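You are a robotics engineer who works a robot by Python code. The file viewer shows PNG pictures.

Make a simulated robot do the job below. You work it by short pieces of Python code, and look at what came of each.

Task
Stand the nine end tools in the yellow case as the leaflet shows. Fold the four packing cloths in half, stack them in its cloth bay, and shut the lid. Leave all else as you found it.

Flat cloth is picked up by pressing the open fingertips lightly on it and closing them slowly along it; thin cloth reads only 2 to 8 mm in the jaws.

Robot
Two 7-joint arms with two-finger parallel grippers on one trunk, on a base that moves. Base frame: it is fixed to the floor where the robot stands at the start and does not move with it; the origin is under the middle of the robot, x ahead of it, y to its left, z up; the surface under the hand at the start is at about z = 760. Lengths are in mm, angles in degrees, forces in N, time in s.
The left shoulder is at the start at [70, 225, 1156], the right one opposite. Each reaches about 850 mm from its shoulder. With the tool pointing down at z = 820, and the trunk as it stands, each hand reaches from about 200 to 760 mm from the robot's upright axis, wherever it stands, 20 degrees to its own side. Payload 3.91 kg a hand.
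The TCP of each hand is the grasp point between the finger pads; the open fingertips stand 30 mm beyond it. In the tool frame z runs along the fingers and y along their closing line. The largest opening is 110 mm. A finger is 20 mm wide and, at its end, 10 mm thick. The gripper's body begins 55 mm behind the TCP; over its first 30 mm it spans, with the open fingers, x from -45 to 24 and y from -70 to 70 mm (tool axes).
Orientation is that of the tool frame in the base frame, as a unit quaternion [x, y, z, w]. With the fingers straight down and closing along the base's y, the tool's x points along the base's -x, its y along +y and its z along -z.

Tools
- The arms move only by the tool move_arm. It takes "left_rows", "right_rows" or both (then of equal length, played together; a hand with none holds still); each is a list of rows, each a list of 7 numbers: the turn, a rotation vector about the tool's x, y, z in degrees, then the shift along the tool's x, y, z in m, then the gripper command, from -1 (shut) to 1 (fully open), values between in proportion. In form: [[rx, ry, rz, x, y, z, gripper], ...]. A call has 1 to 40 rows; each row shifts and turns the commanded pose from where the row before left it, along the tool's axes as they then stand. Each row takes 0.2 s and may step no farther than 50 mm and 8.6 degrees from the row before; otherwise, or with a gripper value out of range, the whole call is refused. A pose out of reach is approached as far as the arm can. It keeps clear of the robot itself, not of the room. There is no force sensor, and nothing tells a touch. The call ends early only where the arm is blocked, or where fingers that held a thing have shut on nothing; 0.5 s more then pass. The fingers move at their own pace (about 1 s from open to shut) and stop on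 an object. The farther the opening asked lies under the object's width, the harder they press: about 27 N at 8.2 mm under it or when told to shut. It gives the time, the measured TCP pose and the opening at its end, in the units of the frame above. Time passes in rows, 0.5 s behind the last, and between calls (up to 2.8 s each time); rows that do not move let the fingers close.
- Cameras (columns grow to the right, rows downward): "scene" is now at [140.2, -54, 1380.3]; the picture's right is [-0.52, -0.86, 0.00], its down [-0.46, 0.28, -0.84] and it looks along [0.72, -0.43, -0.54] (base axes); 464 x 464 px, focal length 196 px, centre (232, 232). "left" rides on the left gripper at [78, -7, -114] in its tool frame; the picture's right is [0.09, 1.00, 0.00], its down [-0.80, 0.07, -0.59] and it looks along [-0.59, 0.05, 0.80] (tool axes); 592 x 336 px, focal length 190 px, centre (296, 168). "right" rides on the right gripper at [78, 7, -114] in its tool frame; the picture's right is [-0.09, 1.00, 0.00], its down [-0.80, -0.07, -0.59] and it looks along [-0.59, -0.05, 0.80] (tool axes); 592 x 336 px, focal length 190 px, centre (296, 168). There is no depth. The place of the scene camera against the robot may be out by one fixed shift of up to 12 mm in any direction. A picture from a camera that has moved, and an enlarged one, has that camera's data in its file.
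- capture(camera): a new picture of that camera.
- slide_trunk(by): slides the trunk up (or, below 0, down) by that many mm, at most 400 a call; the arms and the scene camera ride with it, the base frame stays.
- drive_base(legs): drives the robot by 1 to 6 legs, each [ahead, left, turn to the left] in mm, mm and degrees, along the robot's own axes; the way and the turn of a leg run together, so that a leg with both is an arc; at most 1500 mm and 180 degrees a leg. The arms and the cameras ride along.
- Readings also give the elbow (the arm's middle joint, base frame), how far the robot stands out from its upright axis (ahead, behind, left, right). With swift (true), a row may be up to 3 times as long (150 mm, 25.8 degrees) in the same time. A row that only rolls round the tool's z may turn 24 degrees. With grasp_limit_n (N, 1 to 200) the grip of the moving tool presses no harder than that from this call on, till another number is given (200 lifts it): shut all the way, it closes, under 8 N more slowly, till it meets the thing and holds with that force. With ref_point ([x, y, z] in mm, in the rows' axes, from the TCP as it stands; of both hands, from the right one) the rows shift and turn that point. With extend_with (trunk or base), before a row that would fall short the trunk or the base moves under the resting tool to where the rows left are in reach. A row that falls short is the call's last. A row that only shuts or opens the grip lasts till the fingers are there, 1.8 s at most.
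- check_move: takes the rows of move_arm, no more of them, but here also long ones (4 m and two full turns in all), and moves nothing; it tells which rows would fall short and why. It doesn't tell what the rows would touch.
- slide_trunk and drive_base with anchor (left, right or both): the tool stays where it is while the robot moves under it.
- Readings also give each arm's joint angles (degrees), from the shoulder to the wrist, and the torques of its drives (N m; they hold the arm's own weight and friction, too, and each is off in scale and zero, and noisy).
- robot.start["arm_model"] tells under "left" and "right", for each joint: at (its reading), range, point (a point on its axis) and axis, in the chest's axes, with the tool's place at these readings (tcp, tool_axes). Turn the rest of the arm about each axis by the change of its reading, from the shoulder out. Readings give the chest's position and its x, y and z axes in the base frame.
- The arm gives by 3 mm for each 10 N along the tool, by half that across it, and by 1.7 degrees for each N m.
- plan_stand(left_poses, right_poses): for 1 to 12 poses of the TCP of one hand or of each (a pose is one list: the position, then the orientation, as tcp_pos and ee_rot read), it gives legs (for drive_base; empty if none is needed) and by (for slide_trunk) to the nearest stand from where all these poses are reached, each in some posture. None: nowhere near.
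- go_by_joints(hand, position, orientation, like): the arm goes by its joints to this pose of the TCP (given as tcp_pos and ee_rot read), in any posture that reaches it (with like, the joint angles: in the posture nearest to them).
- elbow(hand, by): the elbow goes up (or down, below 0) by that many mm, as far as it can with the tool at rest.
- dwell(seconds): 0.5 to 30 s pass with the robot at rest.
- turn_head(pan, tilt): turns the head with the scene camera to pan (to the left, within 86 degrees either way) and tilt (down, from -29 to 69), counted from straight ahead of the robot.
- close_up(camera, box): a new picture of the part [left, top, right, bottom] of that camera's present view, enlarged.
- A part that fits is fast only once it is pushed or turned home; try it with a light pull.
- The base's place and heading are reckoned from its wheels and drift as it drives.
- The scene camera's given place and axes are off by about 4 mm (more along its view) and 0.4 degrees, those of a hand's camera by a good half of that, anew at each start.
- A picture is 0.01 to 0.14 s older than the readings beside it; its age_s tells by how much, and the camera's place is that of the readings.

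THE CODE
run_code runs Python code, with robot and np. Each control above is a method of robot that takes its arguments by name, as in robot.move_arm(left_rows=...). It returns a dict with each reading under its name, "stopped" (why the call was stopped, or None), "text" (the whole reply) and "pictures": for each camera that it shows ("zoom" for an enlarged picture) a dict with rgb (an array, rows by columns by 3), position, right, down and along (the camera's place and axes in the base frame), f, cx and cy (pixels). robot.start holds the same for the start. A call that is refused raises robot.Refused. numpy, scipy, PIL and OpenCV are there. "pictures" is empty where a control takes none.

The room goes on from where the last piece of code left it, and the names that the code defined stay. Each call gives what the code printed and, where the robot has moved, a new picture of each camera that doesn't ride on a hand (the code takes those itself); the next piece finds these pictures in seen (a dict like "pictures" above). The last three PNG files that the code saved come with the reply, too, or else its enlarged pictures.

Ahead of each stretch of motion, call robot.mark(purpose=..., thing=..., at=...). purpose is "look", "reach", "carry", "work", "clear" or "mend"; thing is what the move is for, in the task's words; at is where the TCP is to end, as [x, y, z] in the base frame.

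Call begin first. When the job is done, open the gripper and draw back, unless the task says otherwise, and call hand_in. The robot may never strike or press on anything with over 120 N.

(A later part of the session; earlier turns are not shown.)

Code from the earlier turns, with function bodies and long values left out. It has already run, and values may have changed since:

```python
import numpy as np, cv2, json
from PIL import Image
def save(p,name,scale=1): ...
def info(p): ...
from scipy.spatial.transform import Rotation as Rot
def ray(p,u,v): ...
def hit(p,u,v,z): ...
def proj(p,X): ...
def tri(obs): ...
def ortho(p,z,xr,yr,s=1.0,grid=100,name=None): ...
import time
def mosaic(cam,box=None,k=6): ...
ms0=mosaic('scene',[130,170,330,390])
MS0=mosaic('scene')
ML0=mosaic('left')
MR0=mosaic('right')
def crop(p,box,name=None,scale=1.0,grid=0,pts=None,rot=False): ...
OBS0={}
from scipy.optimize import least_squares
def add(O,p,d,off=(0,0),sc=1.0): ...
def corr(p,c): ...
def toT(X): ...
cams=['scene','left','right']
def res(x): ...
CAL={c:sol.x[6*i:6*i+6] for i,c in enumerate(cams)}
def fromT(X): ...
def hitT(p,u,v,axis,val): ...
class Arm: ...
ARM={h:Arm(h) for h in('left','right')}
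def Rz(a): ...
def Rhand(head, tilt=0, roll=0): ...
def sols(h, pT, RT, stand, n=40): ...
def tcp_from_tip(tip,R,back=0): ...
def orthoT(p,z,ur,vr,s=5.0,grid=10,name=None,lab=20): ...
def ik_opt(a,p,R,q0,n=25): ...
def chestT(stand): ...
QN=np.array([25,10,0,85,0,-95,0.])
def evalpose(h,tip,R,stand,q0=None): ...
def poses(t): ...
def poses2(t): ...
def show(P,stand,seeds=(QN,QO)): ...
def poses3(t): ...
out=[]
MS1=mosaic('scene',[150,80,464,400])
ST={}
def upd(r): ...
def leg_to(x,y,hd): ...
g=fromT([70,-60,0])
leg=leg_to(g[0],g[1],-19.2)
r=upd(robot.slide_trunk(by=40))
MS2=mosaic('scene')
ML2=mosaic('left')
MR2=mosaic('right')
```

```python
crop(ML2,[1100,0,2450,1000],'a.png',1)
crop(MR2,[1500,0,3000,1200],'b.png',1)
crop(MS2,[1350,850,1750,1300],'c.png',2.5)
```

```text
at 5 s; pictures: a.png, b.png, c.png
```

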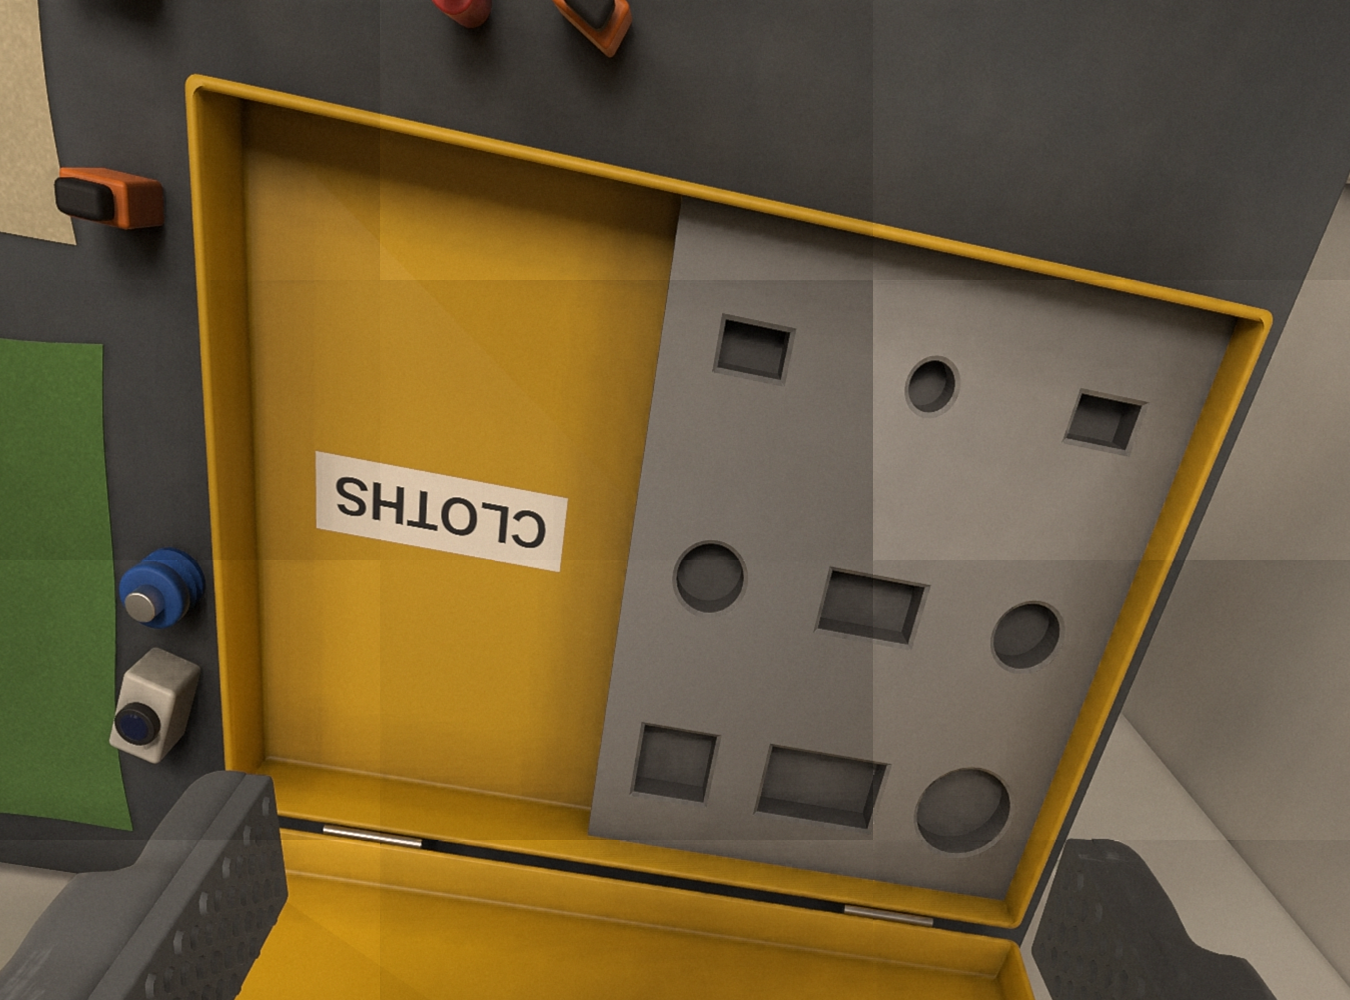

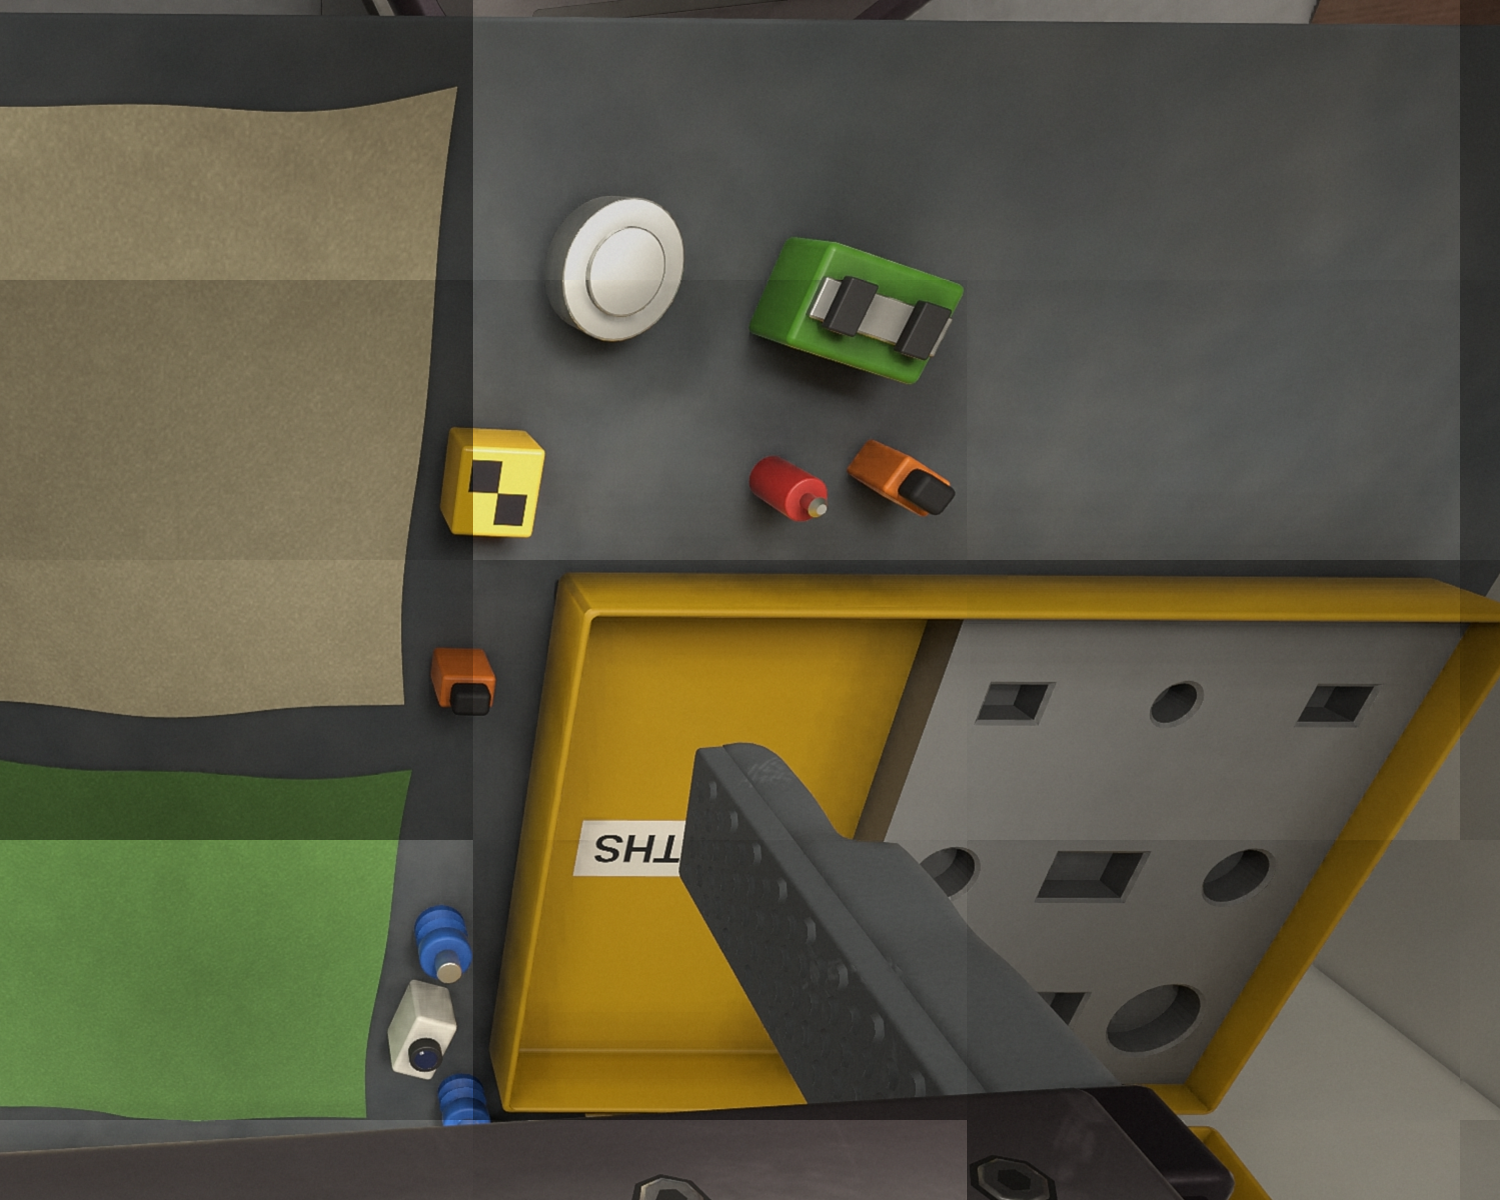

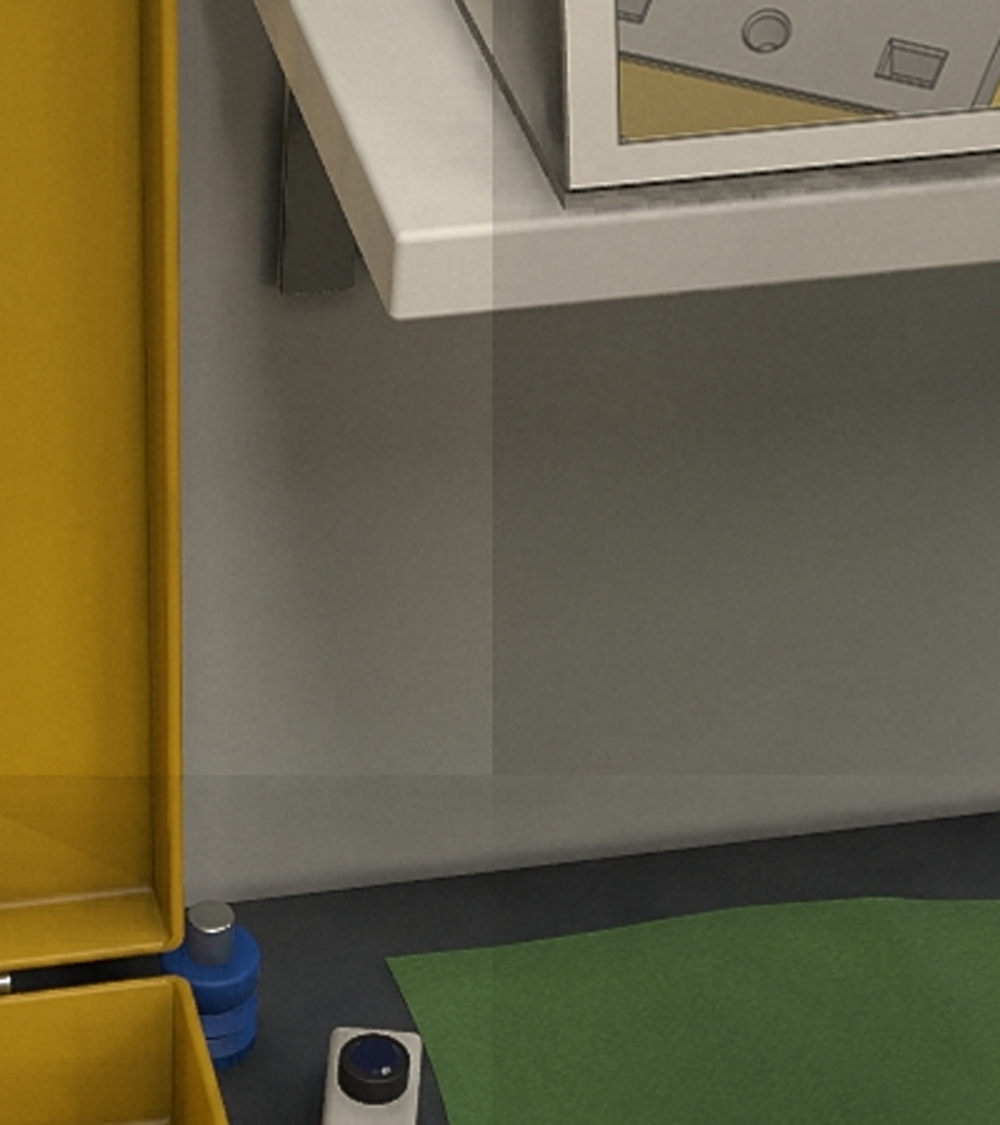

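```python
def tiles(items,name,half=50,scale=3,cols=4):
    ims=[]
    for p,(u,v) in items:
        u=int(u);v=int(v)
        im=cv2.copyMakeBorder(np.ascontiguousarray(p['rgb']),half,half,half,half,cv2.BORDER_CONSTANT)[v:v+2*half,u:u+2*half].astype(np.float32)
        lo,hi=np.percentile(im,0.5),np.percentile(im,99.5); im=np.clip((im-lo)/(hi-lo+1)*255,0,255).astype(np.uint8)
        im=cv2.resize(im,None,fx=scale,fy=scale,interpolation=cv2.INTER_CUBIC)
        c=half*scale; cv2.drawMarker(im,(c,c),(255,0,255),cv2.MARKER_CROSS,11,1); cv2.putText(im,f'{u},{v}',(3,14),0,0.45,(0,255,255),1); ims.append(im)
    while len(ims)%cols: ims.append(np.zeros_like(ims[0]))
    Image.fromarray(np.vstack([np.hstack(ims[i:i+cols]) for i in range(0,len(ims),cols)])).save(name)
tiles([(ML2,(1372,776)),(ML2,(1387,893)),(ML2,(2166,842)),(ML2,(2132,948)),(MR0,(1383,812)),(MR0,(1418,918)),(MR2,(2196,749)),(MR2,(2179,873)),
       (ML2,(1083,1222)),(ML2,(1411,1241)),(ML2,(2166,1284)),(ML2,(2462,1301)),(MR2,(1072,1264)),(MR2,(1380,1246)),(MR2,(2171,1201)),(MR2,(2514,1182))],'a.png')
```

```text
at 5 s; pictures: a.png
```

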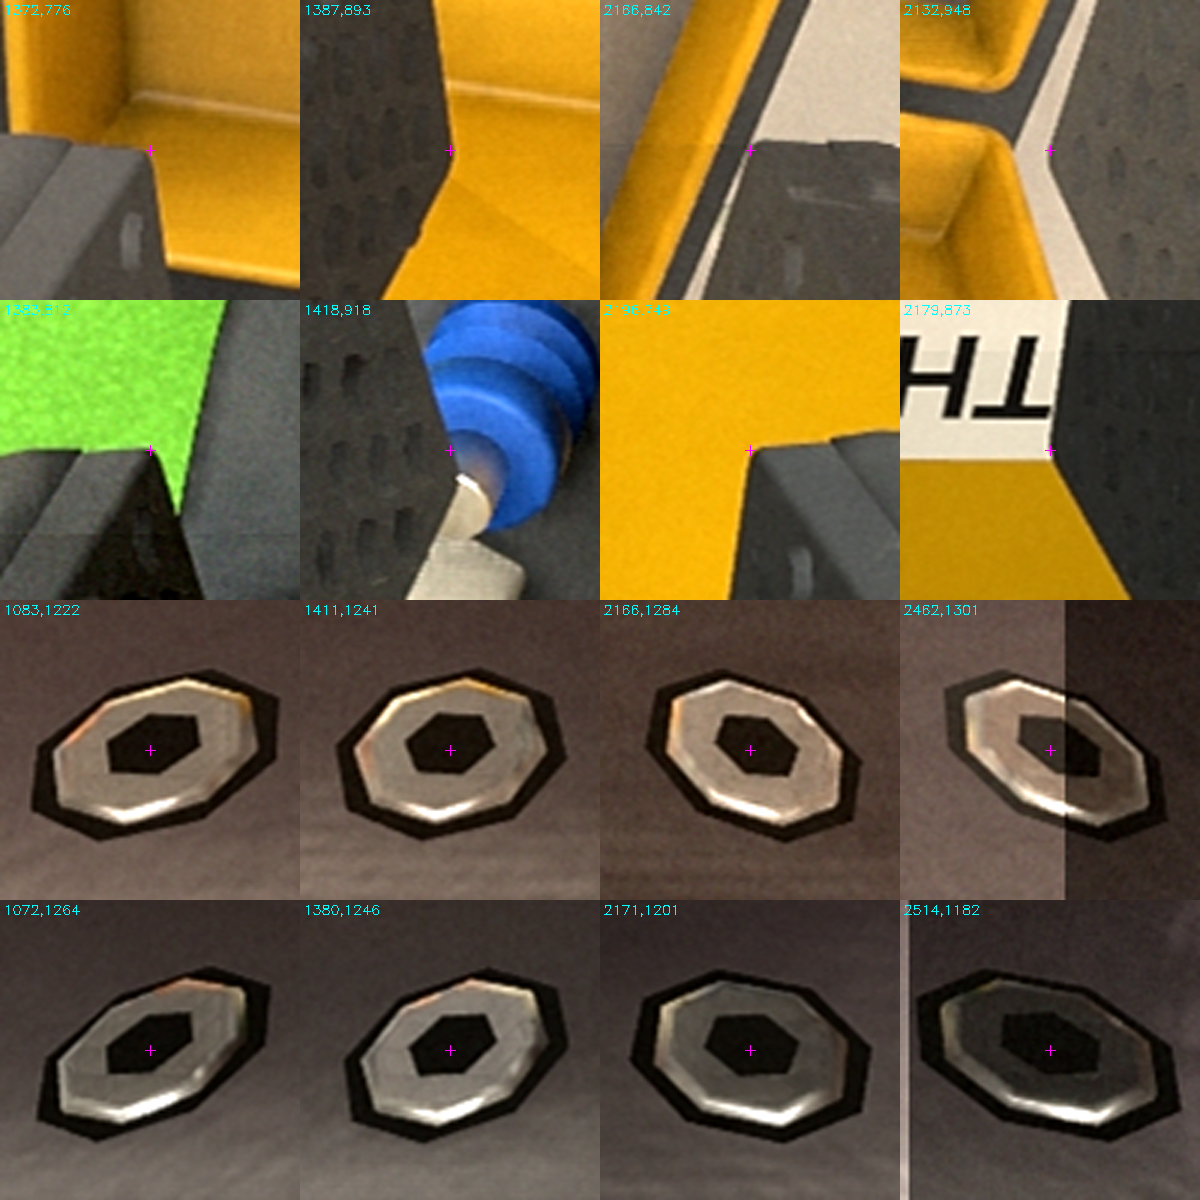

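```python
def Rq(q): return Rot.from_quat(np.array(q,float)).as_matrix()
def camB(p):
    B=np.stack([p['right'],p['down'],p['along']],1); U,_,Vt=np.linalg.svd(B); return U@Vt
MOUNT={}
np.set_printoptions(precision=4)
for h,pa,pb in(('left',ML0,ML2),('right',MR0,MR2)):
    L_=[]
    for p,s in((pa,robot.start),(pb,ST)):
        R=Rq(s[h+'_ee_rot']); L_.append((R.T@(p['position']-np.array(s[h+'_tcp_pos'])),R.T@camB(p)))
        print(h,L_[-1][0],L_[-1][1].T.ravel())
    MOUNT[h]=(np.mean([l[0] for l in L_],0),Rot.from_matrix([l[1] for l in L_]).mean().as_matrix())
np.set_printoptions(precision=1)
RT=Rz(24.2)   # base -> table frame
def picT(p):
    q=dict(p)
    for k in('position','right','down','along'): q[k]=RT@np.array(p[k],float)
    q['inT']=True; return q
VIEWS={}
def addview(name,p,stand,obs={},off=(0,0),sc=1.0,sig=1.0,hd=None):
    if name not in VIEWS: VIEWS[name]=dict(p=picT(p),cam=p['cam'],stand=stand,obs={},hd=(ST['robot x, y, heading'][2] if hd is None else hd)+24.2)
    for k,v in obs.items(): VIEWS[name]['obs'][k]=(v[0]/sc+off[0],v[1]/sc+off[1],sig)
for k,o in OBS0.items():
    for p,u,v in o:
        if k in('cFL','cFR','cBR','cBL','lidBR','lidBL','or1','or2','white'): sg=3
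        else: sg=1.2
        if k in('blue1',) and p is MR0: continue
        if p is ms0: addview('S0',MS0,0,{k:(u+780,v+1020)},sig=sg,hd=0)
        else: addview({'scene':'S0','left':'L0','right':'R0'}[p['cam']],p,0,{k:(u,v)},sig=sg,hd=0)
addview('S2',MS2,1,{'labTL':(697,438),'labTR':(914,408),'labBR':(925,458),'labBL':(702,492),'oRTL':(521,599),'oRTR':(589,592),'oRBR':(590,634),'oRBL':(521,643),
'wTL':(344,454),'wTR':(443,442),'wBR':(442,493),'wBL':(340,506),'yTL':(510,290),'yTR':(586,281),'yBR':(588,335),'yBL':(510,344),'gTL':(344,311),'gTR':(463,296),'gBR':(462,351),'gBL':(340,366),
'oLTL':(172,654),'oLTR':(242,646),'oLBR':(237,689),'oLBL':(164,698),'ychk':(1168,708),'redtop':(867,737),'greytop':(1127,908),'blue1':(1031,290),'blue2':(941,140),'white':(1020,208),'gcl':(1113,480),'h1':(845,173),'h2':(759,182),'foamBR':(617,240),'gFL':(1025,160),'beNL':(1313,1061)},(650,1100),1.2,1.2)
addview('S2',MS2,1,{'shelfFL':(399,236),'p6BL':(620,144)},(1350,850),2.5,2)
addview('L2',ML2,1,{'labTL':(559,571.5),'labTR':(317,527),'labBR':(316,451),'labBL':(567.5,498),'oRTL':(785,385),'oRTR':(712,370.5),'oRBR':(722,313),'oRBL':(797,328),
'wTL':(912,645),'wTR':(815,628),'wBR':(829,567),'wBL':(930,586),'yTL':(707,804),'yTR':(630,793),'yBR':(641,723),'yBL':(721,734),'gTL':(871,829),'gTR':(754,812),'gBR':(768,744),'gBL':(890,763),
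'oLTL':(1127,456),'oLTR':(1061,442),'oLBR':(1080,388),'oLBL':(1148,402),'blue1':(140,608),'white':(133,725),'gcl':(102,344),'gFL':(132,830),'beFL':(76,245),'h1':(324,829),'h2':(421,844),'foamBR':(589,835)},(1100,0),1,1.2)
addview('L2',ML2,1,{'shelfFL':(391,367),'p6BL':(291,378),'bFL':(297,311),'bFR':(86,282),'bNL':(205,79),'gFR':(321,313)},(0,0),.42,3)
addview('R2',MR2,1,{'labTR':(573,876),'labBR':(583,821),'oRTL':(1039,724),'oRTR':(975,724),'oRBR':(990,681),'oRBL':(1056,682),'wTL':(1126,902),'wTR':(1036,902),'wBR':(1058,851),'wBL':(1150,851),
'oLTL':(1358,725),'oLTR':(1296,725),'oLBR':(1317,683),'oLBL':(1381,683),'ychk':(498,493.5),'redtop':(820,508),'greytop':(628,270.5),'blue1':(449,972),'white':(426,1057),'gcl':(411,770),'gFL':(366,1117),'beFL':(404,705),'beNL':(457,87)},(1500,0),1,1.2)
FING={'left':[(1372.3,776),(1388,897),(2166.5,838.5),(2131,951),(1084,1220),(1411.3,1238.7),(2168.3,1282.7),(2465,1299.7)],
      'right':[(1384,811),(1421,925),(2196,748),(2178.5,874),(1071.7,1261.7),(1381,1244),(2171.3,1199),(2514,1179.7)]}
def mountpic(h,c):
    t,B=MOUNT[h]; p=dict(position=t,right=B[:,0],down=B[:,1],along=B[:,2],f=ML2['f'],cx=ML2['cx'],cy=ML2['cy']); return corr(p,c)
for h in FING:
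    p=mountpic(h,CAL[h]); print(h,[hit(p,u,v,30) for u,v in FING[h][:4]])
    print([ (lambda o,d:o+d*(16-o[0])/d[0])(*ray(p,u,v)) for u,v in FING[h][4:]])
print(ML2['f'],ML2['cx'],ML2['cy'],MS2['f'])
```

```text
left [  77.7127   -6.373  -114.1873] [ 0.0864  0.9963 -0.0018 -0.8012  0.0684 -0.5945 -0.5921  0.0528  0.8041]
left [  77.8627   -6.4641 -114.0445] [ 0.0862  0.9963 -0.0018 -0.8016  0.0683 -0.594  -0.5916  0.0526  0.8045]
right [  78.1138    7.1108 -113.6168] [-0.0906  0.9959 -0.0002 -0.8006 -0.073  -0.5948 -0.5924 -0.0537  0.8039]
right [  77.8158    6.9556 -113.6328] [-0.0902  0.9959  0.     -0.8016 -0.0726 -0.5934 -0.591  -0.0535  0.8049]
left [array([  8.4, -54.7,  30. ]), array([-10.9, -54.8,  30. ]), array([ 7.6, 56.5, 30. ]), array([-11.6,  56.6,  30. ])]
[array([ 16. , -49.3, -58.5]), array([ 16. , -26.5, -58.7]), array([ 16. ,  28.7, -59.1]), array([ 16. ,  51.3, -59.3])]
right [array([  8.8, -55.2,  30. ]), array([-10. , -55.2,  30. ]), array([ 8.5, 56. , 30. ]), array([-10.9,  56. ,  30. ])]
[array([ 16. , -51.4, -57.6]), array([ 16. , -28.1, -57.7]), array([ 16. ,  28.1, -57.8]), array([ 16. ,  51.2, -57.9])]
1140.0 1776.0 1008.0 1173.0
at 5 s; pictures: none, as the robot has not moved
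```

```python
from scipy.sparse import lil_matrix
BA=dict(cal={c:np.array(CAL[c]) for c in cams},shift=np.zeros(3),stands={0:np.zeros(3),1:np.zeros(3)},nu={},pts={},fg=np.array([9.7,55.5,30,0,16,-58,28,51]))
REF=1
def viewpic(V,cal=None,shift=None,st=None,nu=None):
    cal=BA['cal'][V['cam']] if cal is None else cal; shift=BA['shift'] if shift is None else shift
    st=BA['stands'].get(V['stand'],np.zeros(3)) if st is None else st
    q=corr(V['p'],cal+(0 if nu is None else nu))
    if V['cam']=='scene': q['position']=q['position']+Rz(V['hd'])@shift
    R=Rz(st[2]); c=np.array([500,0,0.])
    q['position']=R@(q['position']-c)+c+np.array([st[0],st[1],0])
    for k in('right','down','along'): q[k]=R@q[k]
    return q
def VP(name,nu=True): return viewpic(VIEWS[name],nu=BA['nu'].get(name) if nu else None)
def fingpts(g):
    a,b,z,x0,sx,sz,y1,y2=g
    return np.array([[x0+a,-b,z],[x0-a,-b,z],[x0+a,b,z],[x0-a,b,z],[sx,-y2,sz],[sx,-y1,sz],[sx,y1,sz],[sx,y2,sz]])
def runBA(verbose=True):
    names=[n for n in VIEWS if VIEWS[n]['obs']]
    cnt={}
    for n in names:
        for k in VIEWS[n]['obs']: cnt.setdefault(k,[]).append(n)
    ks=[k for k in cnt if len(cnt[k])>1]
    for k in ks:
        if k not in BA['pts']: BA['pts'][k]=tri([(VP(n),)+VIEWS[n]['obs'][k][:2] for n in cnt[k]])[0]
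    sts=sorted({VIEWS[n]['stand'] for n in names}-{REF})
    x0=np.concatenate([BA['cal'][c] for c in cams]+[BA['shift'],BA['fg']]+[BA['stands'].get(s,np.zeros(3)) for s in sts]+[BA['nu'].get(n,np.zeros(6)) for n in names]+[BA['pts'][k] for k in ks])
    iS=29; iN=iS+3*len(sts); iP=iN+6*len(names); ki={k:i for i,k in enumerate(ks)}
    OB={n:([ki[k] for k in VIEWS[n]['obs'] if k in ki],np.array([v for k,v in VIEWS[n]['obs'].items() if k in ki])) for n in names}
    grp=[([ki[k] for k in ks if k[-2:] in('TL','TR','BL','BR') and k[:-2] in('oR','oL','w','y','g','foam')],0.2),([ki[k] for k in ks if k[:3]=='lab'],0.2),([ki[k] for k in ks if k in('gcl','bFL','bFR','bNR','bNL','gFR','gFL','beFL','beNL')],0.7)]
    def res(x,detail=False):
        C={c:x[6*i:6*i+6] for i,c in enumerate(cams)}; P=x[iP:].reshape(-1,3); r=[]; D={}
        for j,n in enumerate(names):
            V=VIEWS[n]; st=np.zeros(3) if V['stand']==REF else x[iS+3*sts.index(V['stand']):][:3]; nu=x[iN+6*j:iN+6*j+6]
            idx,o=OB[n]
            if idx:
                e=(proj(viewpic(V,C[V['cam']],x[18:21],st,nu),P[idx])-o[:,:2]); r.append((e/o[:,2:]).ravel()); D[n]=e
            r.append(nu/[.45,.45,.45,.05,.05,.05])
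        for h in FING:
            e=proj(mountpic(h,C[h]),fingpts(x[21:29]))-np.array(FING[h]); r.append((e/np.array([2,3,2,3,2,2,2,2])[:,None]).ravel()); D[h]=e
        r.append(C['scene']/[3,3,5,.3,.3,.3]); r.append(x[18:21]/5)
        for h in FING: r.append(C[h]/[1.5,1.5,2,.2,.2,.2])
        r.append((x[21:29]-[9.7,55.3,30,0,16,-58,28,51])/[1,.7,.7,.3,10,10,10,10])
        r.append(x[iS:iN]/np.tile([15,15,1.5],len(sts)))
        for g,sg in grp: r.append((P[g,2]-P[g,2].mean())/sg)
        return D if detail else np.concatenate(r)
    s=least_squares(res,x0,loss='soft_l1',f_scale=1.5,max_nfev=30); x=s.x
    for i,c in enumerate(cams): BA['cal'][c]=x[6*i:6*i+6]
    BA['shift']=x[18:21]; BA['fg']=x[21:29]
    for i,q in enumerate(sts): BA['stands'][q]=x[iS+3*i:iS+3*i+3]
    for j,n in enumerate(names): BA['nu'][n]=x[iN+6*j:iN+6*j+6]
    for k,i in ki.items(): BA['pts'][k]=x[iP+3*i:iP+3*i+3]
    if verbose:
        with np.printoptions(precision=2):
            D=res(x,True); print('cal',BA['cal'],'shift',BA['shift'],'fg',BA['fg'],'stands',BA['stands'])
            for n in D: print(n,'rms %.2f max %.1f'%(np.sqrt((D[n]**2).mean()),np.abs(D[n]).max()),BA['nu'].get(n,''))
t0=time.time(); runBA(); print(time.time()-t0)
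PT=BA['pts']
def rectinfo(n):
    c=np.array([PT[n+k] for k in('TL','TR','BR','BL')]); d=(c[0]-c[1]+c[3]-c[2])/2; e=(c[0]-c[3]+c[1]-c[2])/2
    return c.mean(0),round(np.linalg.norm(d),1),round(np.linalg.norm(e),1),round(np.degrees(np.arctan2(-d[0],d[1])),2)
for n in('g','y','w','oL','oR','lab'): print(n,rectinfo(n))
for k in PT:
    if k[-2:] not in('TL','TR','BL','BR') or k[:-2] not in('g','y','w','oL','oR','lab'): print(k,PT[k])
```

```text
cal {'scene': array([-0.07,  0.79,  1.82, -0.28, -0.18,  0.08]), 'left': array([-0.19, -2.42, -1.6 ,  0.11,  0.1 ,  0.12]), 'right': array([-1.32,  1.14,  1.38, -0.02, -0.06, -0.37])} shift [-2.71  1.66 -3.46] fg [  9.52  55.34  29.89  -0.04  20.48 -61.05  26.19  47.75] stands {0: array([ 1.51, -0.23,  0.15]), 1: array([0., 0., 0.])}
S0 rms 0.65 max 2.0 [-0.11 -0.12 -0.12  0.01 -0.04  0.03]
L0 rms 0.70 max 2.9 [-0.04 -0.19  0.07  0.02 -0.01  0.03]
R0 rms 0.82 max 3.3 [-0.06  0.08  0.03 -0.01 -0.01 -0.02]
S2 rms 1.55 max 8.3 [ 0.11  0.14  0.14 -0.02  0.04 -0.02]
L2 rms 1.24 max 8.1 [ 0.11  0.01 -0.    0.    0.03  0.03]
R2 rms 0.62 max 1.7 [-0.    0.14 -0.09 -0.01  0.    0.  ]
left rms 1.09 max 2.5 
right rms 0.77 max 2.3 
3.993549108505249
g (array([748.5, 107.9, 796.5]), np.float64(65.3), np.float64(39.7), np.float64(0.5))
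y (array([748.5,  28.4, 796.4]), np.float64(41.9), np.float64(39.5), np.float64(-0.07))
w (array([651.8, 108.4, 796.5]), np.float64(49.9), np.float64(30.5), np.float64(0.02))
oL (array([554.9, 188. , 796.4]), np.float64(31.4), np.float64(21.4), np.float64(-0.41))
oR (array([554.8,  28.5, 796.5]), np.float64(32.1), np.float64(21.3), np.float64(-0.14))
lab (array([ 652.2, -104.3,  766.7]), np.float64(119.6), np.float64(34.7), np.float64(0.02))
gcl [ 608.  -260.9  760.6]
ychk [ 458.1 -238.8  805.2]
redtop [ 459.9 -104.7  822.8]
greytop [ 376.7 -197.6  805.5]
cFL [506.1 229.7 820.2]
cFR [ 505.1 -193.6  822. ]
cBR [ 797.7 -194.1  821.2]
cBL [793.6 229.6 825.8]
foamBR [797.4 -11.4 796.4]
blue1 [ 708.7 -236.6  808.6]
blue2 [ 829.8 -209.8  814.8]
or1 [455.4 -55.8 816.2]
or2 [ 548.7 -241.4  815.8]
h1 [ 804.3 -148.1  822.6]
h2 [804.4 -97.6 822.8]
lidBR [ 809.1 -195.5  826.2]
lidBL [806.  229.3 829.6]
bFL [ 852.7 -550.7  761.1]
bFR [ 857.1 -799.3  761. ]
bNR [ 605.1 -800.6  761. ]
bNL [ 600.9 -551.9  761. ]
gFR [ 850.9 -521.3  761.1]
tFR [ 888.3 -832.1  765.2]
p8BL [ 685.3 -409.  1120.2]
p8BR [ 672.8 -477.2 1126.7]
arrow [ 683.3 -430.8 1164.3]
tabTR [ 862.2  -22.9 1142.8]
tabTL [ 862.    56.3 1143.4]
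tabBR [ 857.6  -22.3 1121. ]
tabBL [ 856.7   56.6 1121.6]
white [ 768.6 -244.8  810.6]
gFL [ 859.4 -272.5  761. ]
beNL [ 318.7 -264.6  760.9]
shelfFL [ 679.5 -203.6 1106. ]
p6BL [ 685.2 -248.5 1120.5]
beFL [ 571.  -267.6  761.1]
at 5 s; pictures: none, as the robot has not moved
```

```python
from scipy.spatial.transform import Slerp
STAND=1
def W2B():
    # true table frame -> reckoned base frame, for the present stand
    st=BA['stands'].get(STAND,np.zeros(3)); R=Rz(st[2]); c=np.array([500,0,0.])
    A=RT.T@R.T; b=RT.T@(c-R.T@(c+np.array([st[0],st[1],0]))); return A,b
def cur(h):
    p=robot.capture(camera=h); upd_keys={k:v for k,v in p.items() if k not in('pictures','text')}; ST.update(upd_keys)
    Rb=camB(p['pictures'][h])@MOUNT[h][1].T; A,b=W2B()
    return A.T@(np.array(ST[h+'_tcp_pos'])-b), A.T@Rb
def toB(p): A,b=W2B(); return [round(float(x),1) for x in A@np.asarray(p,float)+b]
def quatB(R): A,b=W2B(); return [float(x) for x in Rot.from_matrix(A@R).as_quat()]
def chest():
    A,b=W2B(); Rc=np.array(ST['chest axes']).T; return A.T@Rc, A.T@(np.array(ST['chest position'])-b)
def tip(h):
    p,R=cur(h); return p+30*R[:,2]
def tcp(tipp,R): return np.asarray(tipp,float)-30*R[:,2]
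def bestq(h,p,R,q0=None):
    Rc,o=chest(); q,e,m=ik_opt(ARM[h],Rc.T@(p-o),Rc.T@R,QN if q0 is None else q0); return q,m
def fkT(h,q):
    Rc,o=chest(); p,R,P,A=ARM[h].fk(q); return Rc@p+o,Rc@R,P@Rc.T+o
def G(w): return float(np.clip(2*w/110-1,-1,1))
def path(p0,R0,wps,vmax=45,acc=14,wmax=8.0):
    # wps: dicts p,R,(v speed limit of the leg),(r blend radius at its end),(w opening on the leg); gives poses every 0.2 s
    Ps=[np.asarray(p0,float)]+[np.asarray(w['p'],float) for w in wps]; Rs=[R0]
    for w in wps: Rs.append(w.get('R',Rs[-1]))
    n=len(wps); L=[max(np.linalg.norm(Ps[i+1]-Ps[i]),Rot.from_matrix(Rs[i].T@Rs[i+1]).magnitude()*57.3*3,1e-3) for i in range(n)]
    S=np.r_[0,np.cumsum(L)]; rv=[Rot.from_matrix(Rs[i].T@Rs[i+1]).as_rotvec() for i in range(n)]
    rad=[0]+[min(wps[i].get('r',30),L[i]*(0.5 if i>0 else 0.9),L[i+1]*(0.5 if i<n-2 else 0.9)) for i in range(n-1)]+[0]
    def pose(s):
        # each leg has its own progress; neighbouring legs overlap in the blends
        p=Ps[0].copy(); R=Rs[0].copy()
        for i in range(n):
            a,b=S[i],S[i+1]; ra,rb=rad[i],rad[i+1]
            def ramp(x,r): return 0 if x<=-r else (x if x>=r else (x+r)**2/(4*r))
            f=(ramp(s-a,ra)-ramp(s-b,rb))/L[i]
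            p=p+f*(Ps[i+1]-Ps[i]); R=R@Rot.from_rotvec(f*rv[i]).as_matrix()
        return p,R
    ss=np.linspace(0,S[-1],max(60,int(S[-1]/1.5))); ds=ss[1]-ss[0]; leg=np.clip(np.searchsorted(S,ss,'right')-1,0,n-1)
    vl=np.array([min(wps[i].get('v',vmax),vmax,wmax*L[i]/max(np.linalg.norm(rv[i])*57.3,1e-6)) for i in range(n)]); v=vl[leg].astype(float)
    for i in range(1,n):
        if rad[i]<1: v[np.argmin(abs(ss-S[i]))]=3
    v[0]=v[-1]=min(2.5,v[-1])
    for i in range(1,len(v)): v[i]=min(v[i],np.sqrt(v[i-1]**2+2*acc*ds))
    for i in range(len(v)-2,-1,-1): v[i]=min(v[i],np.sqrt(v[i+1]**2+2*acc*ds))
    t=np.r_[0,np.cumsum(ds/((v[1:]+v[:-1])/2))]; N=max(1,int(np.ceil(t[-1])))
    sk=np.interp(np.arange(1,N+1)/N*t[-1],t,ss)
    return [pose(s)+(wps[int(np.clip(np.searchsorted(S,s-1e-6)-1,0,n-1))].get('w'),) for s in sk]
GRIP={'left':110,'right':110}
def torows(h,p0,R0,poses,commit=True):
    rows=[]; p,R=p0,R0; w=GRIP[h]
    for q,Q,ww in poses:
        if ww is not None: w=ww
        rows.append([float(x) for x in np.degrees(Rot.from_matrix(R.T@Q).as_rotvec())]+[float(x) for x in R.T@(q-p)/1000]+[G(w)]); p,R=q,Q
    if commit: GRIP[h]=w
    return rows
def rep(h):
    p,R=cur(h); A,b=W2B(); z=R[:,2]; y=R[:,1]
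    print(h,'tip',p+30*z,'head %.1f tilt %.1f roll %.1f'%(np.degrees(np.arctan2(-y[0],y[1])),np.degrees(np.arcsin(z@np.cross(y,[0,0,1]))),np.degrees(np.arcsin(y[2]))),'w',ST[h+'_width'],'q',np.array(ST[h+'_joint angles']).round(),'elbow',(A.T@(np.array(ST[h+'_elbow'])-b)).round(),'chest z',ST['chest position'][2])
def move(h,wps,tail=[],check=True,dry=False,lim=None,**kw):
    p0,R0=cur(h); poses=path(p0,R0,wps,**kw)
    for w in tail: poses.append((poses[-1][0],poses[-1][1],w))
    rows=torows(h,p0,R0,poses,False); assert len(rows)<=40,len(rows)
    if check or dry:
        c=robot.check_move(**{h+'_rows':rows})['text']
        if dry or 'every row is in reach' not in c: print(len(rows),'rows:',c); return None
    torows(h,p0,R0,poses)
    r=upd(robot.move_arm(**{h+'_rows':rows},**({} if lim is None else {'grasp_limit_n':lim})))
    print(len(rows),'rows; stopped:',r['stopped'],'t',r['time']); rep(h); return r
def mark(purpose,thing,p): robot.mark(purpose=purpose,thing=thing,at=toB(p))
Rg=Rhand(-40,15); ph=tcp([376.7,-197.6,850],Rg)
q1,m=bestq('left',ph,Rg); print(q1,m); q0=np.array(ST['left_joint angles'])
for s in np.linspace(0,1,11):
    p,R,P=fkT('left',q0+s*(q1-q0)); print(round(s,1),p,'z',R[:,2].round(2),'el',P[3],'w',P[5])
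print(cur('left')[0],fkT('left',q0)[0])
```

```text
[   9.9   -5.4  -65.7  110.3    5.1 -105.3   16.6] 9.713138086196324
0.0 [ 576.7   -2.1 1246.7] z [ 0. -0. -1.] el [ 277.   113.3 1447.1] w [ 576.5   -1.9 1436.7]
0.1 [ 599.2  -34.3 1118.5] z [-0.   0.1 -1. ] el [ 332.9  119.  1403.9] w [ 602.   -43.5 1308.2]
0.2 [ 586.5  -95.4 1003.5] z [ 0. -0. -1.] el [ 376.7  124.  1348.6] w [ 585.6  -87.7 1193.3]
0.3 [ 542.2 -176.9  920.8] z [ 0.  -0.2 -1. ] el [ 406.   127.9 1284.6] w [ 538.8 -130.8 1105.1]
0.4 [ 483.3 -262.3  884.7] z [ 0.  -0.5 -0.9] el [ 419.3  130.7 1215.5] w [ 476.4 -169.1 1050.2]
0.5 [ 433.7 -331.9  893.2] z [ 0.1 -0.7 -0.7] el [ 415.9  132.4 1145.2] w [ 413.8 -199.  1027.6]
0.6 [ 411.1 -369.   925.6] z [ 0.2 -0.8 -0.6] el [ 396.   132.9 1077.6] w [ 363.4 -217.7 1030.1]
0.7 [ 414.9 -366.1  952.2] z [ 0.4 -0.8 -0.5] el [ 360.6  132.4 1016.5] w [ 332.1 -223.2 1046.2]
0.8 [ 425.8 -326.8  951. ] z [ 0.6 -0.6 -0.6] el [311.7 131.  965.4] w [ 320.8 -215.  1063.2]
0.9 [ 417.1 -263.5  920.3] z [ 0.5 -0.4 -0.8] el [251.9 129.1 927.3] w [ 324.1 -193.7 1070.6]
1.0 [ 370.8 -192.6  878.9] z [ 0.2 -0.2 -1. ] el [184.5 126.8 904.4] w [ 332.9 -161.  1062.4]
[ 580.5   -3.9 1244.7] [ 576.7   -2.1 1246.7]
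at 5 s; pictures: none, as the robot has not moved
```

```python
Rg=Rhand(-40,18); ph=tcp([376.7,-197.6,842],Rg)
q1,m=bestq('left',ph,Rg); print(q1,m)
mark('reach','grey end tool',tcp([376.7,-197.6,786],Rg))
r=upd(robot.go_by_joints(hand='left',position=toB(ph),orientation=quatB(Rg),like=[float(x) for x in q1])); print(r['stopped'],r['time']); rep('left')
ML3=mosaic('left',[0,0,592,225]); crop(ML3,[0,0,3552,1350],'a.png',0.45)
```

```text
[   9.5   -2.5  -66.9  111.7    4.6 -101.1   18.4] 13.940819394787795
Traceback (most recent call last):
  File "code26", line 5, in <module>
    r=upd(robot.go_by_joints(hand='left',position=toB(ph),orientation=quatB(Rg),like=[float(x) for x in q1])); print(r['stopped'],r['time']); rep('left')
          ~~~~~~~~~~~~~~~~~~^^^^^^^^^^^^^^^^^^^^^^^^^^^^^^^^^^^^^^^^^^^^^^^^^^^^^^^^^^^^^^^^^^^^^^^^^^^^^^^^
Refused: it found no way there; nothing moved
at 5 s; pictures: scene
```

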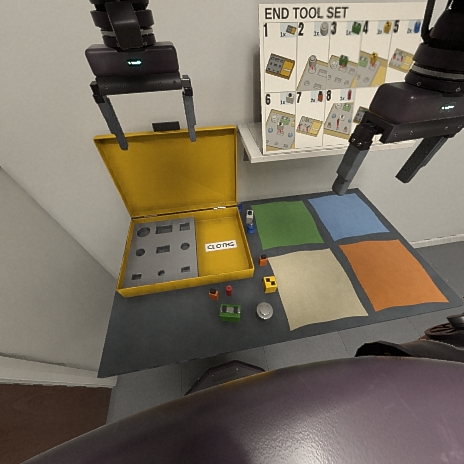

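```python
move('left',[dict(p=ph,R=Rg),dict(p=tcp([376.7,-197.6,786],Rg))],dry=True)
def family(h,p,R,q0,step=12,n=16):
    Rc,o=chest(); a=ARM[h]; pc=Rc.T@(p-o); RR=Rc.T@R; q0,e=a.ik(pc,RR,q0,margin=0); out=[q0]
    for sg in(1,-1):
        q=q0; prev=None
        for i in range(n):
            pp,_,P,A=a.fk(q); nv=np.linalg.svd(np.vstack([np.cross(A,pp-P).T,200*A.T]))[2][-1]
            nv=nv*sg if prev is None else nv*np.sign(nv@prev); prev=nv
            q2,e=a.ik(pc,RR,q+step*nv,margin=0)
            if e>0.5 or np.linalg.norm(q2-q)<2: break
            q=q2; out=out+[q] if sg>0 else [q]+out
    return out
def marg(h,q): a=ARM[h]; return np.minimum(q-a.rng[:,0],a.rng[:,1]-q).min()
def dev(h,q0,q1):
    P=np.array([fkT(h,q0+s*(q1-q0))[0] for s in np.linspace(0,1,21)]); d=P[-1]-P[0]; t=np.clip((P-P[0])@d/(d@d),0,1)
    return round(np.linalg.norm(P-P[0]-t[:,None]*d,axis=1).max()),round(P[:,2].min())
q0=np.array(ST['left_joint angles'])
for q in family('left',ph,Rg,q1,n=25): print(q.round(),round(marg('left',q)),fkT('left',q)[2][3].round(),dev('left',q0,q))
```

```text
15 rows: every row is in reach
[  38.   -6.  -95.  103.   84. -114.  -26.] 0 [307. 135. 961.] (250, 871)
[  36.   -5.  -93.  104.   80. -112.  -24.] 3 [298. 137. 954.] (246, 870)
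[  31.   -4.  -90.  106.   71. -109.  -20.] 6 [279. 141. 941.] (239, 870)
[  27.   -3.  -86.  107.   62. -107.  -15.] 8 [262. 144. 931.] (231, 871)
[  24.   -2.  -83.  108.   52. -105.  -10.] 10 [246. 147. 923.] (222, 871)
[  20.   -2.  -80.  109.   43. -103.   -5.] 12 [231. 149. 916.] (214, 871)
[  17.   -1.  -77.  110.   33. -102.    1.] 13 [217. 149. 911.] (207, 871)
[  15.   -1.  -73.  111.   24. -102.    7.] 13 [205. 148. 907.] (200, 871)
[  12.   -2.  -70.  111.   14. -101.   13.] 14 [192. 145. 904.] (193, 871)
[  10.   -3.  -67.  112.    5. -101.   18.] 14 [181. 141. 902.] (186, 870)
[   7.   -4.  -64.  112.   -5. -101.   24.] 14 [171. 135. 901.] (182, 871)
[   5.   -5.  -61.  111.  -15. -101.   30.] 14 [162. 128. 900.] (179, 868)
[   3.   -7.  -58.  111.  -24. -102.   36.] 13 [153. 118. 901.] (176, 865)
[   1.   -9.  -55.  110.  -34. -102.   42.] 13 [145. 107. 902.] (174, 862)
[  -1.  -11.  -52.  109.  -44. -103.   47.] 12 [138.  94. 904.] (173, 861)
[  -2.  -14.  -49.  108.  -53. -105.   53.] 9 [131.  80. 908.] (173, 860)
[  -4.  -17.  -46.  107.  -63. -107.   58.] 6 [124.  64. 913.] (173, 860)
[  -6.  -21.  -43.  105.  -72. -109.   63.] 2 [116.  46. 921.] (176, 861)
[  -8.  -23.  -41.  105.  -76. -111.   65.] 0 [112.  37. 925.] (177, 862)
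at 5 s; pictures: scene
```

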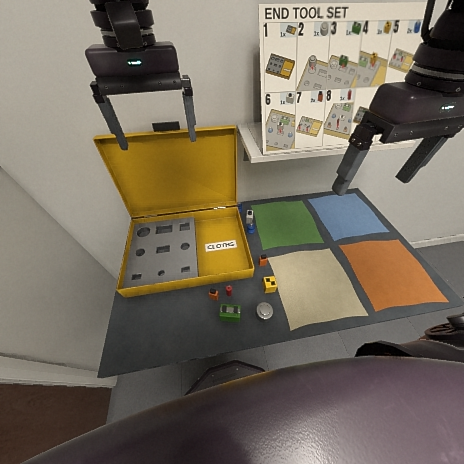

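```python
def chk(h,seq,start=None):
    p0,R0=cur(h) if start is None else start
    rows=torows(h,p0,R0,[(tcp(t,R),R,None) for t,R in seq],False)
    return robot.check_move(**{h+'_rows':rows})['text']
def pp(pick,Rp,place,Rs,zh=865):
    return [((pick[0],pick[1],zh),Rp),((pick[0],pick[1],786),Rp),((pick[0],pick[1],zh),Rp),((place[0],place[1],zh),Rs),((place[0],place[1],803),Rs),((place[0],place[1],zh),Rs)]
for t in(10,15,20):
    s1=pp((377,-198),Rhand(-40,t),(748.5,188),Rhand(35,t)); s2=pp((392,-97),Rhand(-15,t),(748.5,108),Rhand(0,t)); s3=pp((458,-239),Rhand(-3,t),(748.5,28),Rhand(0,t))
    print(t,chk('left',s1)); print(t,chk('left',s1+s2)); print(t,chk('left',s1+s2+s3))
```

```text
10 every row is in reach
10 left hand would fall short: row 7, 8, 9, 10 (row 7: joint 5, 7 at its end (1 is at the shoulder); short by 113.0 mm and 12.0 degrees; another posture of the arm reaches the last pose; with extend_with the robot looks for a place from which the rows are in reach)
10 left hand would fall short: row 7, 8, 9, 10, 13, 14, 15 (row 7: joint 5, 7 at its end (1 is at the shoulder); short by 113.0 mm and 12.0 degrees; another posture of the arm reaches the last pose; with extend_with the robot looks for a place from which the rows are in reach)
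15 every row is in reach
15 left hand would fall short: row 7, 8, 9, 10 (row 7: joint 5, 7 at its end (1 is at the shoulder); short by 149.0 mm and 16.0 degrees; another posture of the arm reaches the last pose; with extend_with the robot looks for a place from which the rows are in reach)
15 left hand would fall short: row 7, 8, 9, 10, 13, 14, 15, 16 (row 7: joint 5, 7 at its end (1 is at the shoulder); short by 149.0 mm and 16.0 degrees; another posture of the arm reaches the last pose; with extend_with the robot looks for a place from which the rows are in reach)
20 every row is in reach
20 left hand would fall short: row 7, 8, 9, 10 (row 7: joint 5, 7 at its end (1 is at the shoulder); short by 181.0 mm and 20.0 degrees; another posture of the arm reaches the last pose; with extend_with the robot looks for a place from which the rows are in reach)
20 left hand would fall short: row 7, 8, 9, 10, 13, 14, 15, 16 (row 7: joint 5, 7 at its end (1 is at the shoulder); short by 181.0 mm and 20.0 degrees; another posture of the arm reaches the last pose; with extend_with the robot looks for a place from which the rows are in reach)
at 5 s; pictures: scene
```

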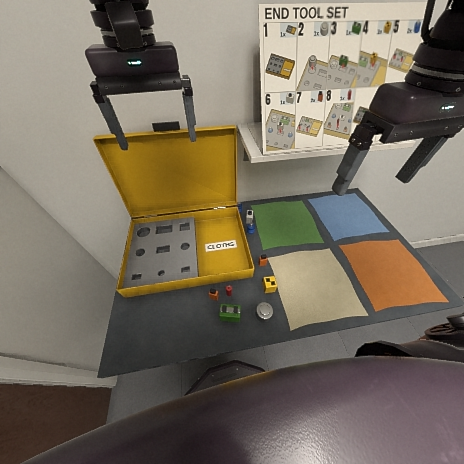

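```python
Rg=Rhand(-40,15)
mark('reach','grey end tool',tcp([376.7,-197.6,786],Rg))
move('left',[dict(p=tcp([376.7,-197.6,885],Rg),R=Rg,w=70,r=60),dict(p=tcp([376.7,-197.6,828],Rg))])
ML3=mosaic('left',[100,0,592,225]); crop(ML3,[0,0,3552,1350],'a.png',0.5)
```

```text
14 rows; stopped: None t 9.2
left tip [ 375.6 -196.3  829.9] head -39.9 tilt 15.0 roll 0.2 w 70.1 q [  96.  -14. -109.  104.  -65.  -14.  163.] elbow [ 412.  100. 1221.] chest z 1195.8
at 9 s; pictures: scene, a.png
```

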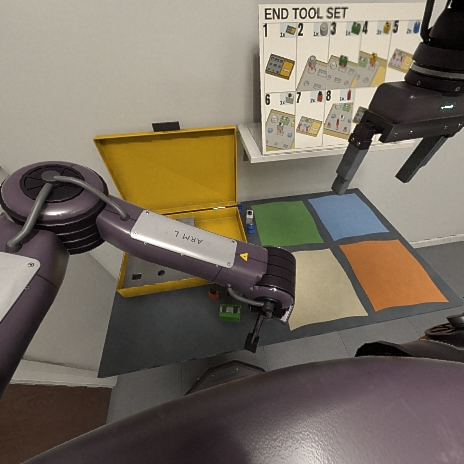

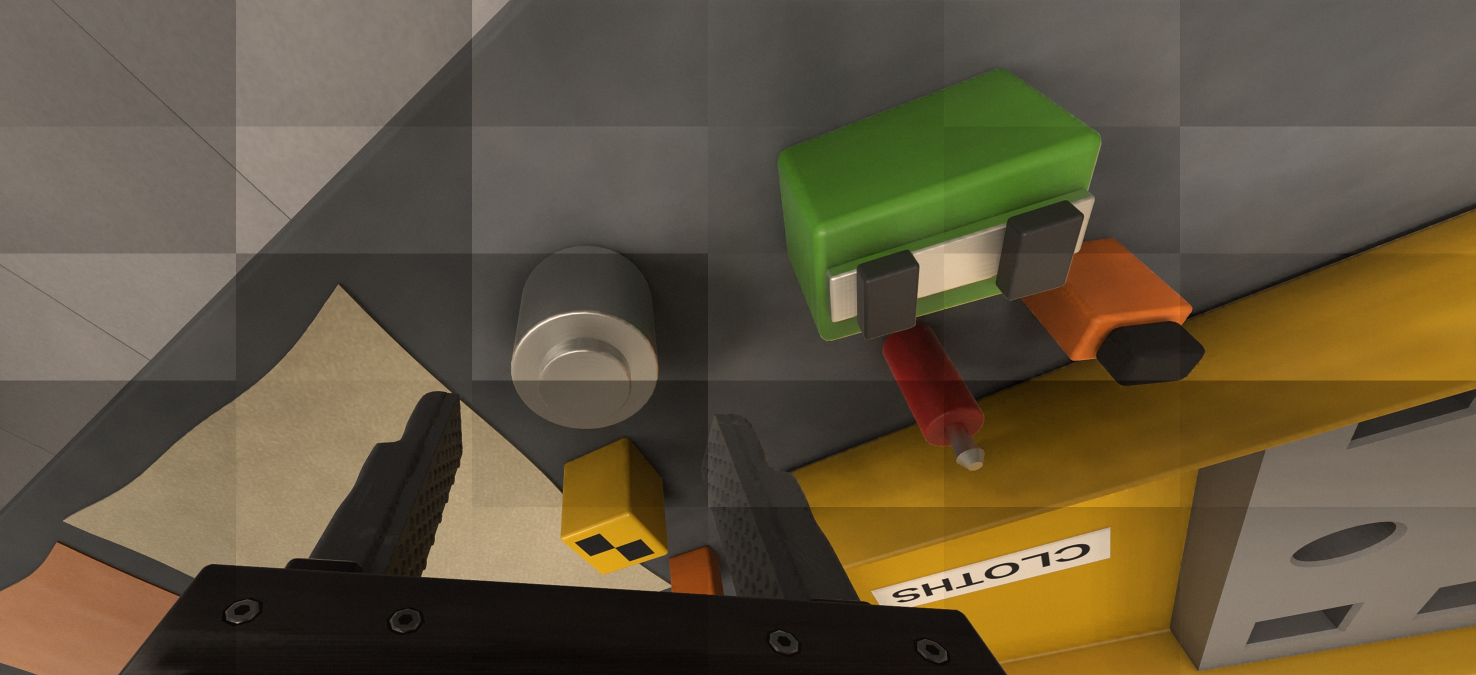

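```python
def pred(name,keys,fn='a.png',**kw):
    q=VP(name); uv={k:proj(q,BA['pts'][k]) for k in keys}; VIEWS[name]['pred']={k:np.floor(v) for k,v in uv.items()}
    tiles([(q,uv[k]) for k in keys],fn,**kw); print({k:tuple(np.floor(v).astype(int).tolist()) for k,v in uv.items()})
def fix(name,d,half=50,scale=3,sig=1.5):
    # d: key -> place in the tile sheet
    T=2*half*scale
    for k,(x,y) in d.items():
        u,v=VIEWS[name]['pred'][k]; VIEWS[name]['obs'][k]=(u+(x%T)/scale-half,v+(y%T)/scale-half,sig)
addview('L3',ML3,1)
pred('L3',['beNL','ychk','greytop','redtop','labBL','labTL','labBR','oRTL','oRTR','oRBR','wTR','wBR','wBL','wTL','foamBR','yBR'])
```

```text
Traceback (most recent call last):
  File "code30", line 11, in <module>
    pred('L3',['beNL','ychk','greytop','redtop','labBL','labTL','labBR','oRTL','oRTR','oRBR','wTR','wBR','wBL','wTL','foamBR','yBR'])
    ~~~~^^^^^^^^^^^^^^^^^^^^^^^^^^^^^^^^^^^^^^^^^^^^^^^^^^^^^^^^^^^^^^^^^^^^^^^^^^^^^^^^^^^^^^^^^^^^^^^^^^^^^^^^^^^^^^^^^^^^^^^^^^^^^
  File "code30", line 4, in pred
    tiles([(q,uv[k]) for k in keys],fn,**kw); print({k:tuple(np.floor(v).astype(int).tolist()) for k,v in uv.items()})
    ~~~~~^^^^^^^^^^^^^^^^^^^^^^^^^^^^^^^^^^^
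  File "code22", line 7, in tiles
    lo,hi=np.percentile(im,0.5),np.percentile(im,99.5); im=np.clip((im-lo)/(hi-lo+1)*255,0,255).astype(np.uint8)
          ~~~~~~~~~~~~~^^^^^^^^
IndexError: index -1 is out of bounds for axis 0 with size 0
at 9 s; pictures: none, as the robot has not moved
```

```python
def pred(name,keys,fn='a.png',**kw):
    q=VP(name); H,W=q['rgb'].shape[:2]; uv={k:proj(q,BA['pts'][k]) for k in keys}
    uv={k:v for k,v in uv.items() if 0<=v[0]<W and 0<=v[1]<H}; VIEWS[name]['pred']={k:np.floor(v) for k,v in uv.items()}
    tiles([(q,uv[k]) for k in uv],fn,**kw); print(list(uv))
pred('L3',['beNL','ychk','greytop','redtop','labBL','labTL','labBR','oRTL','oRTR','oRBR','wTR','wBR','wBL','wTL','foamBR','yBR'])
q=VP('L3')
orthoT(q,805.5,(340,410),(-235,-165),10,name='b.png',lab=10)
```

```text
['beNL', 'ychk', 'greytop', 'redtop', 'labBL', 'labTL', 'labBR', 'oRTR', 'oRBR', 'foamBR', 'yBR']
at 9 s; pictures: a.png, b.png
```

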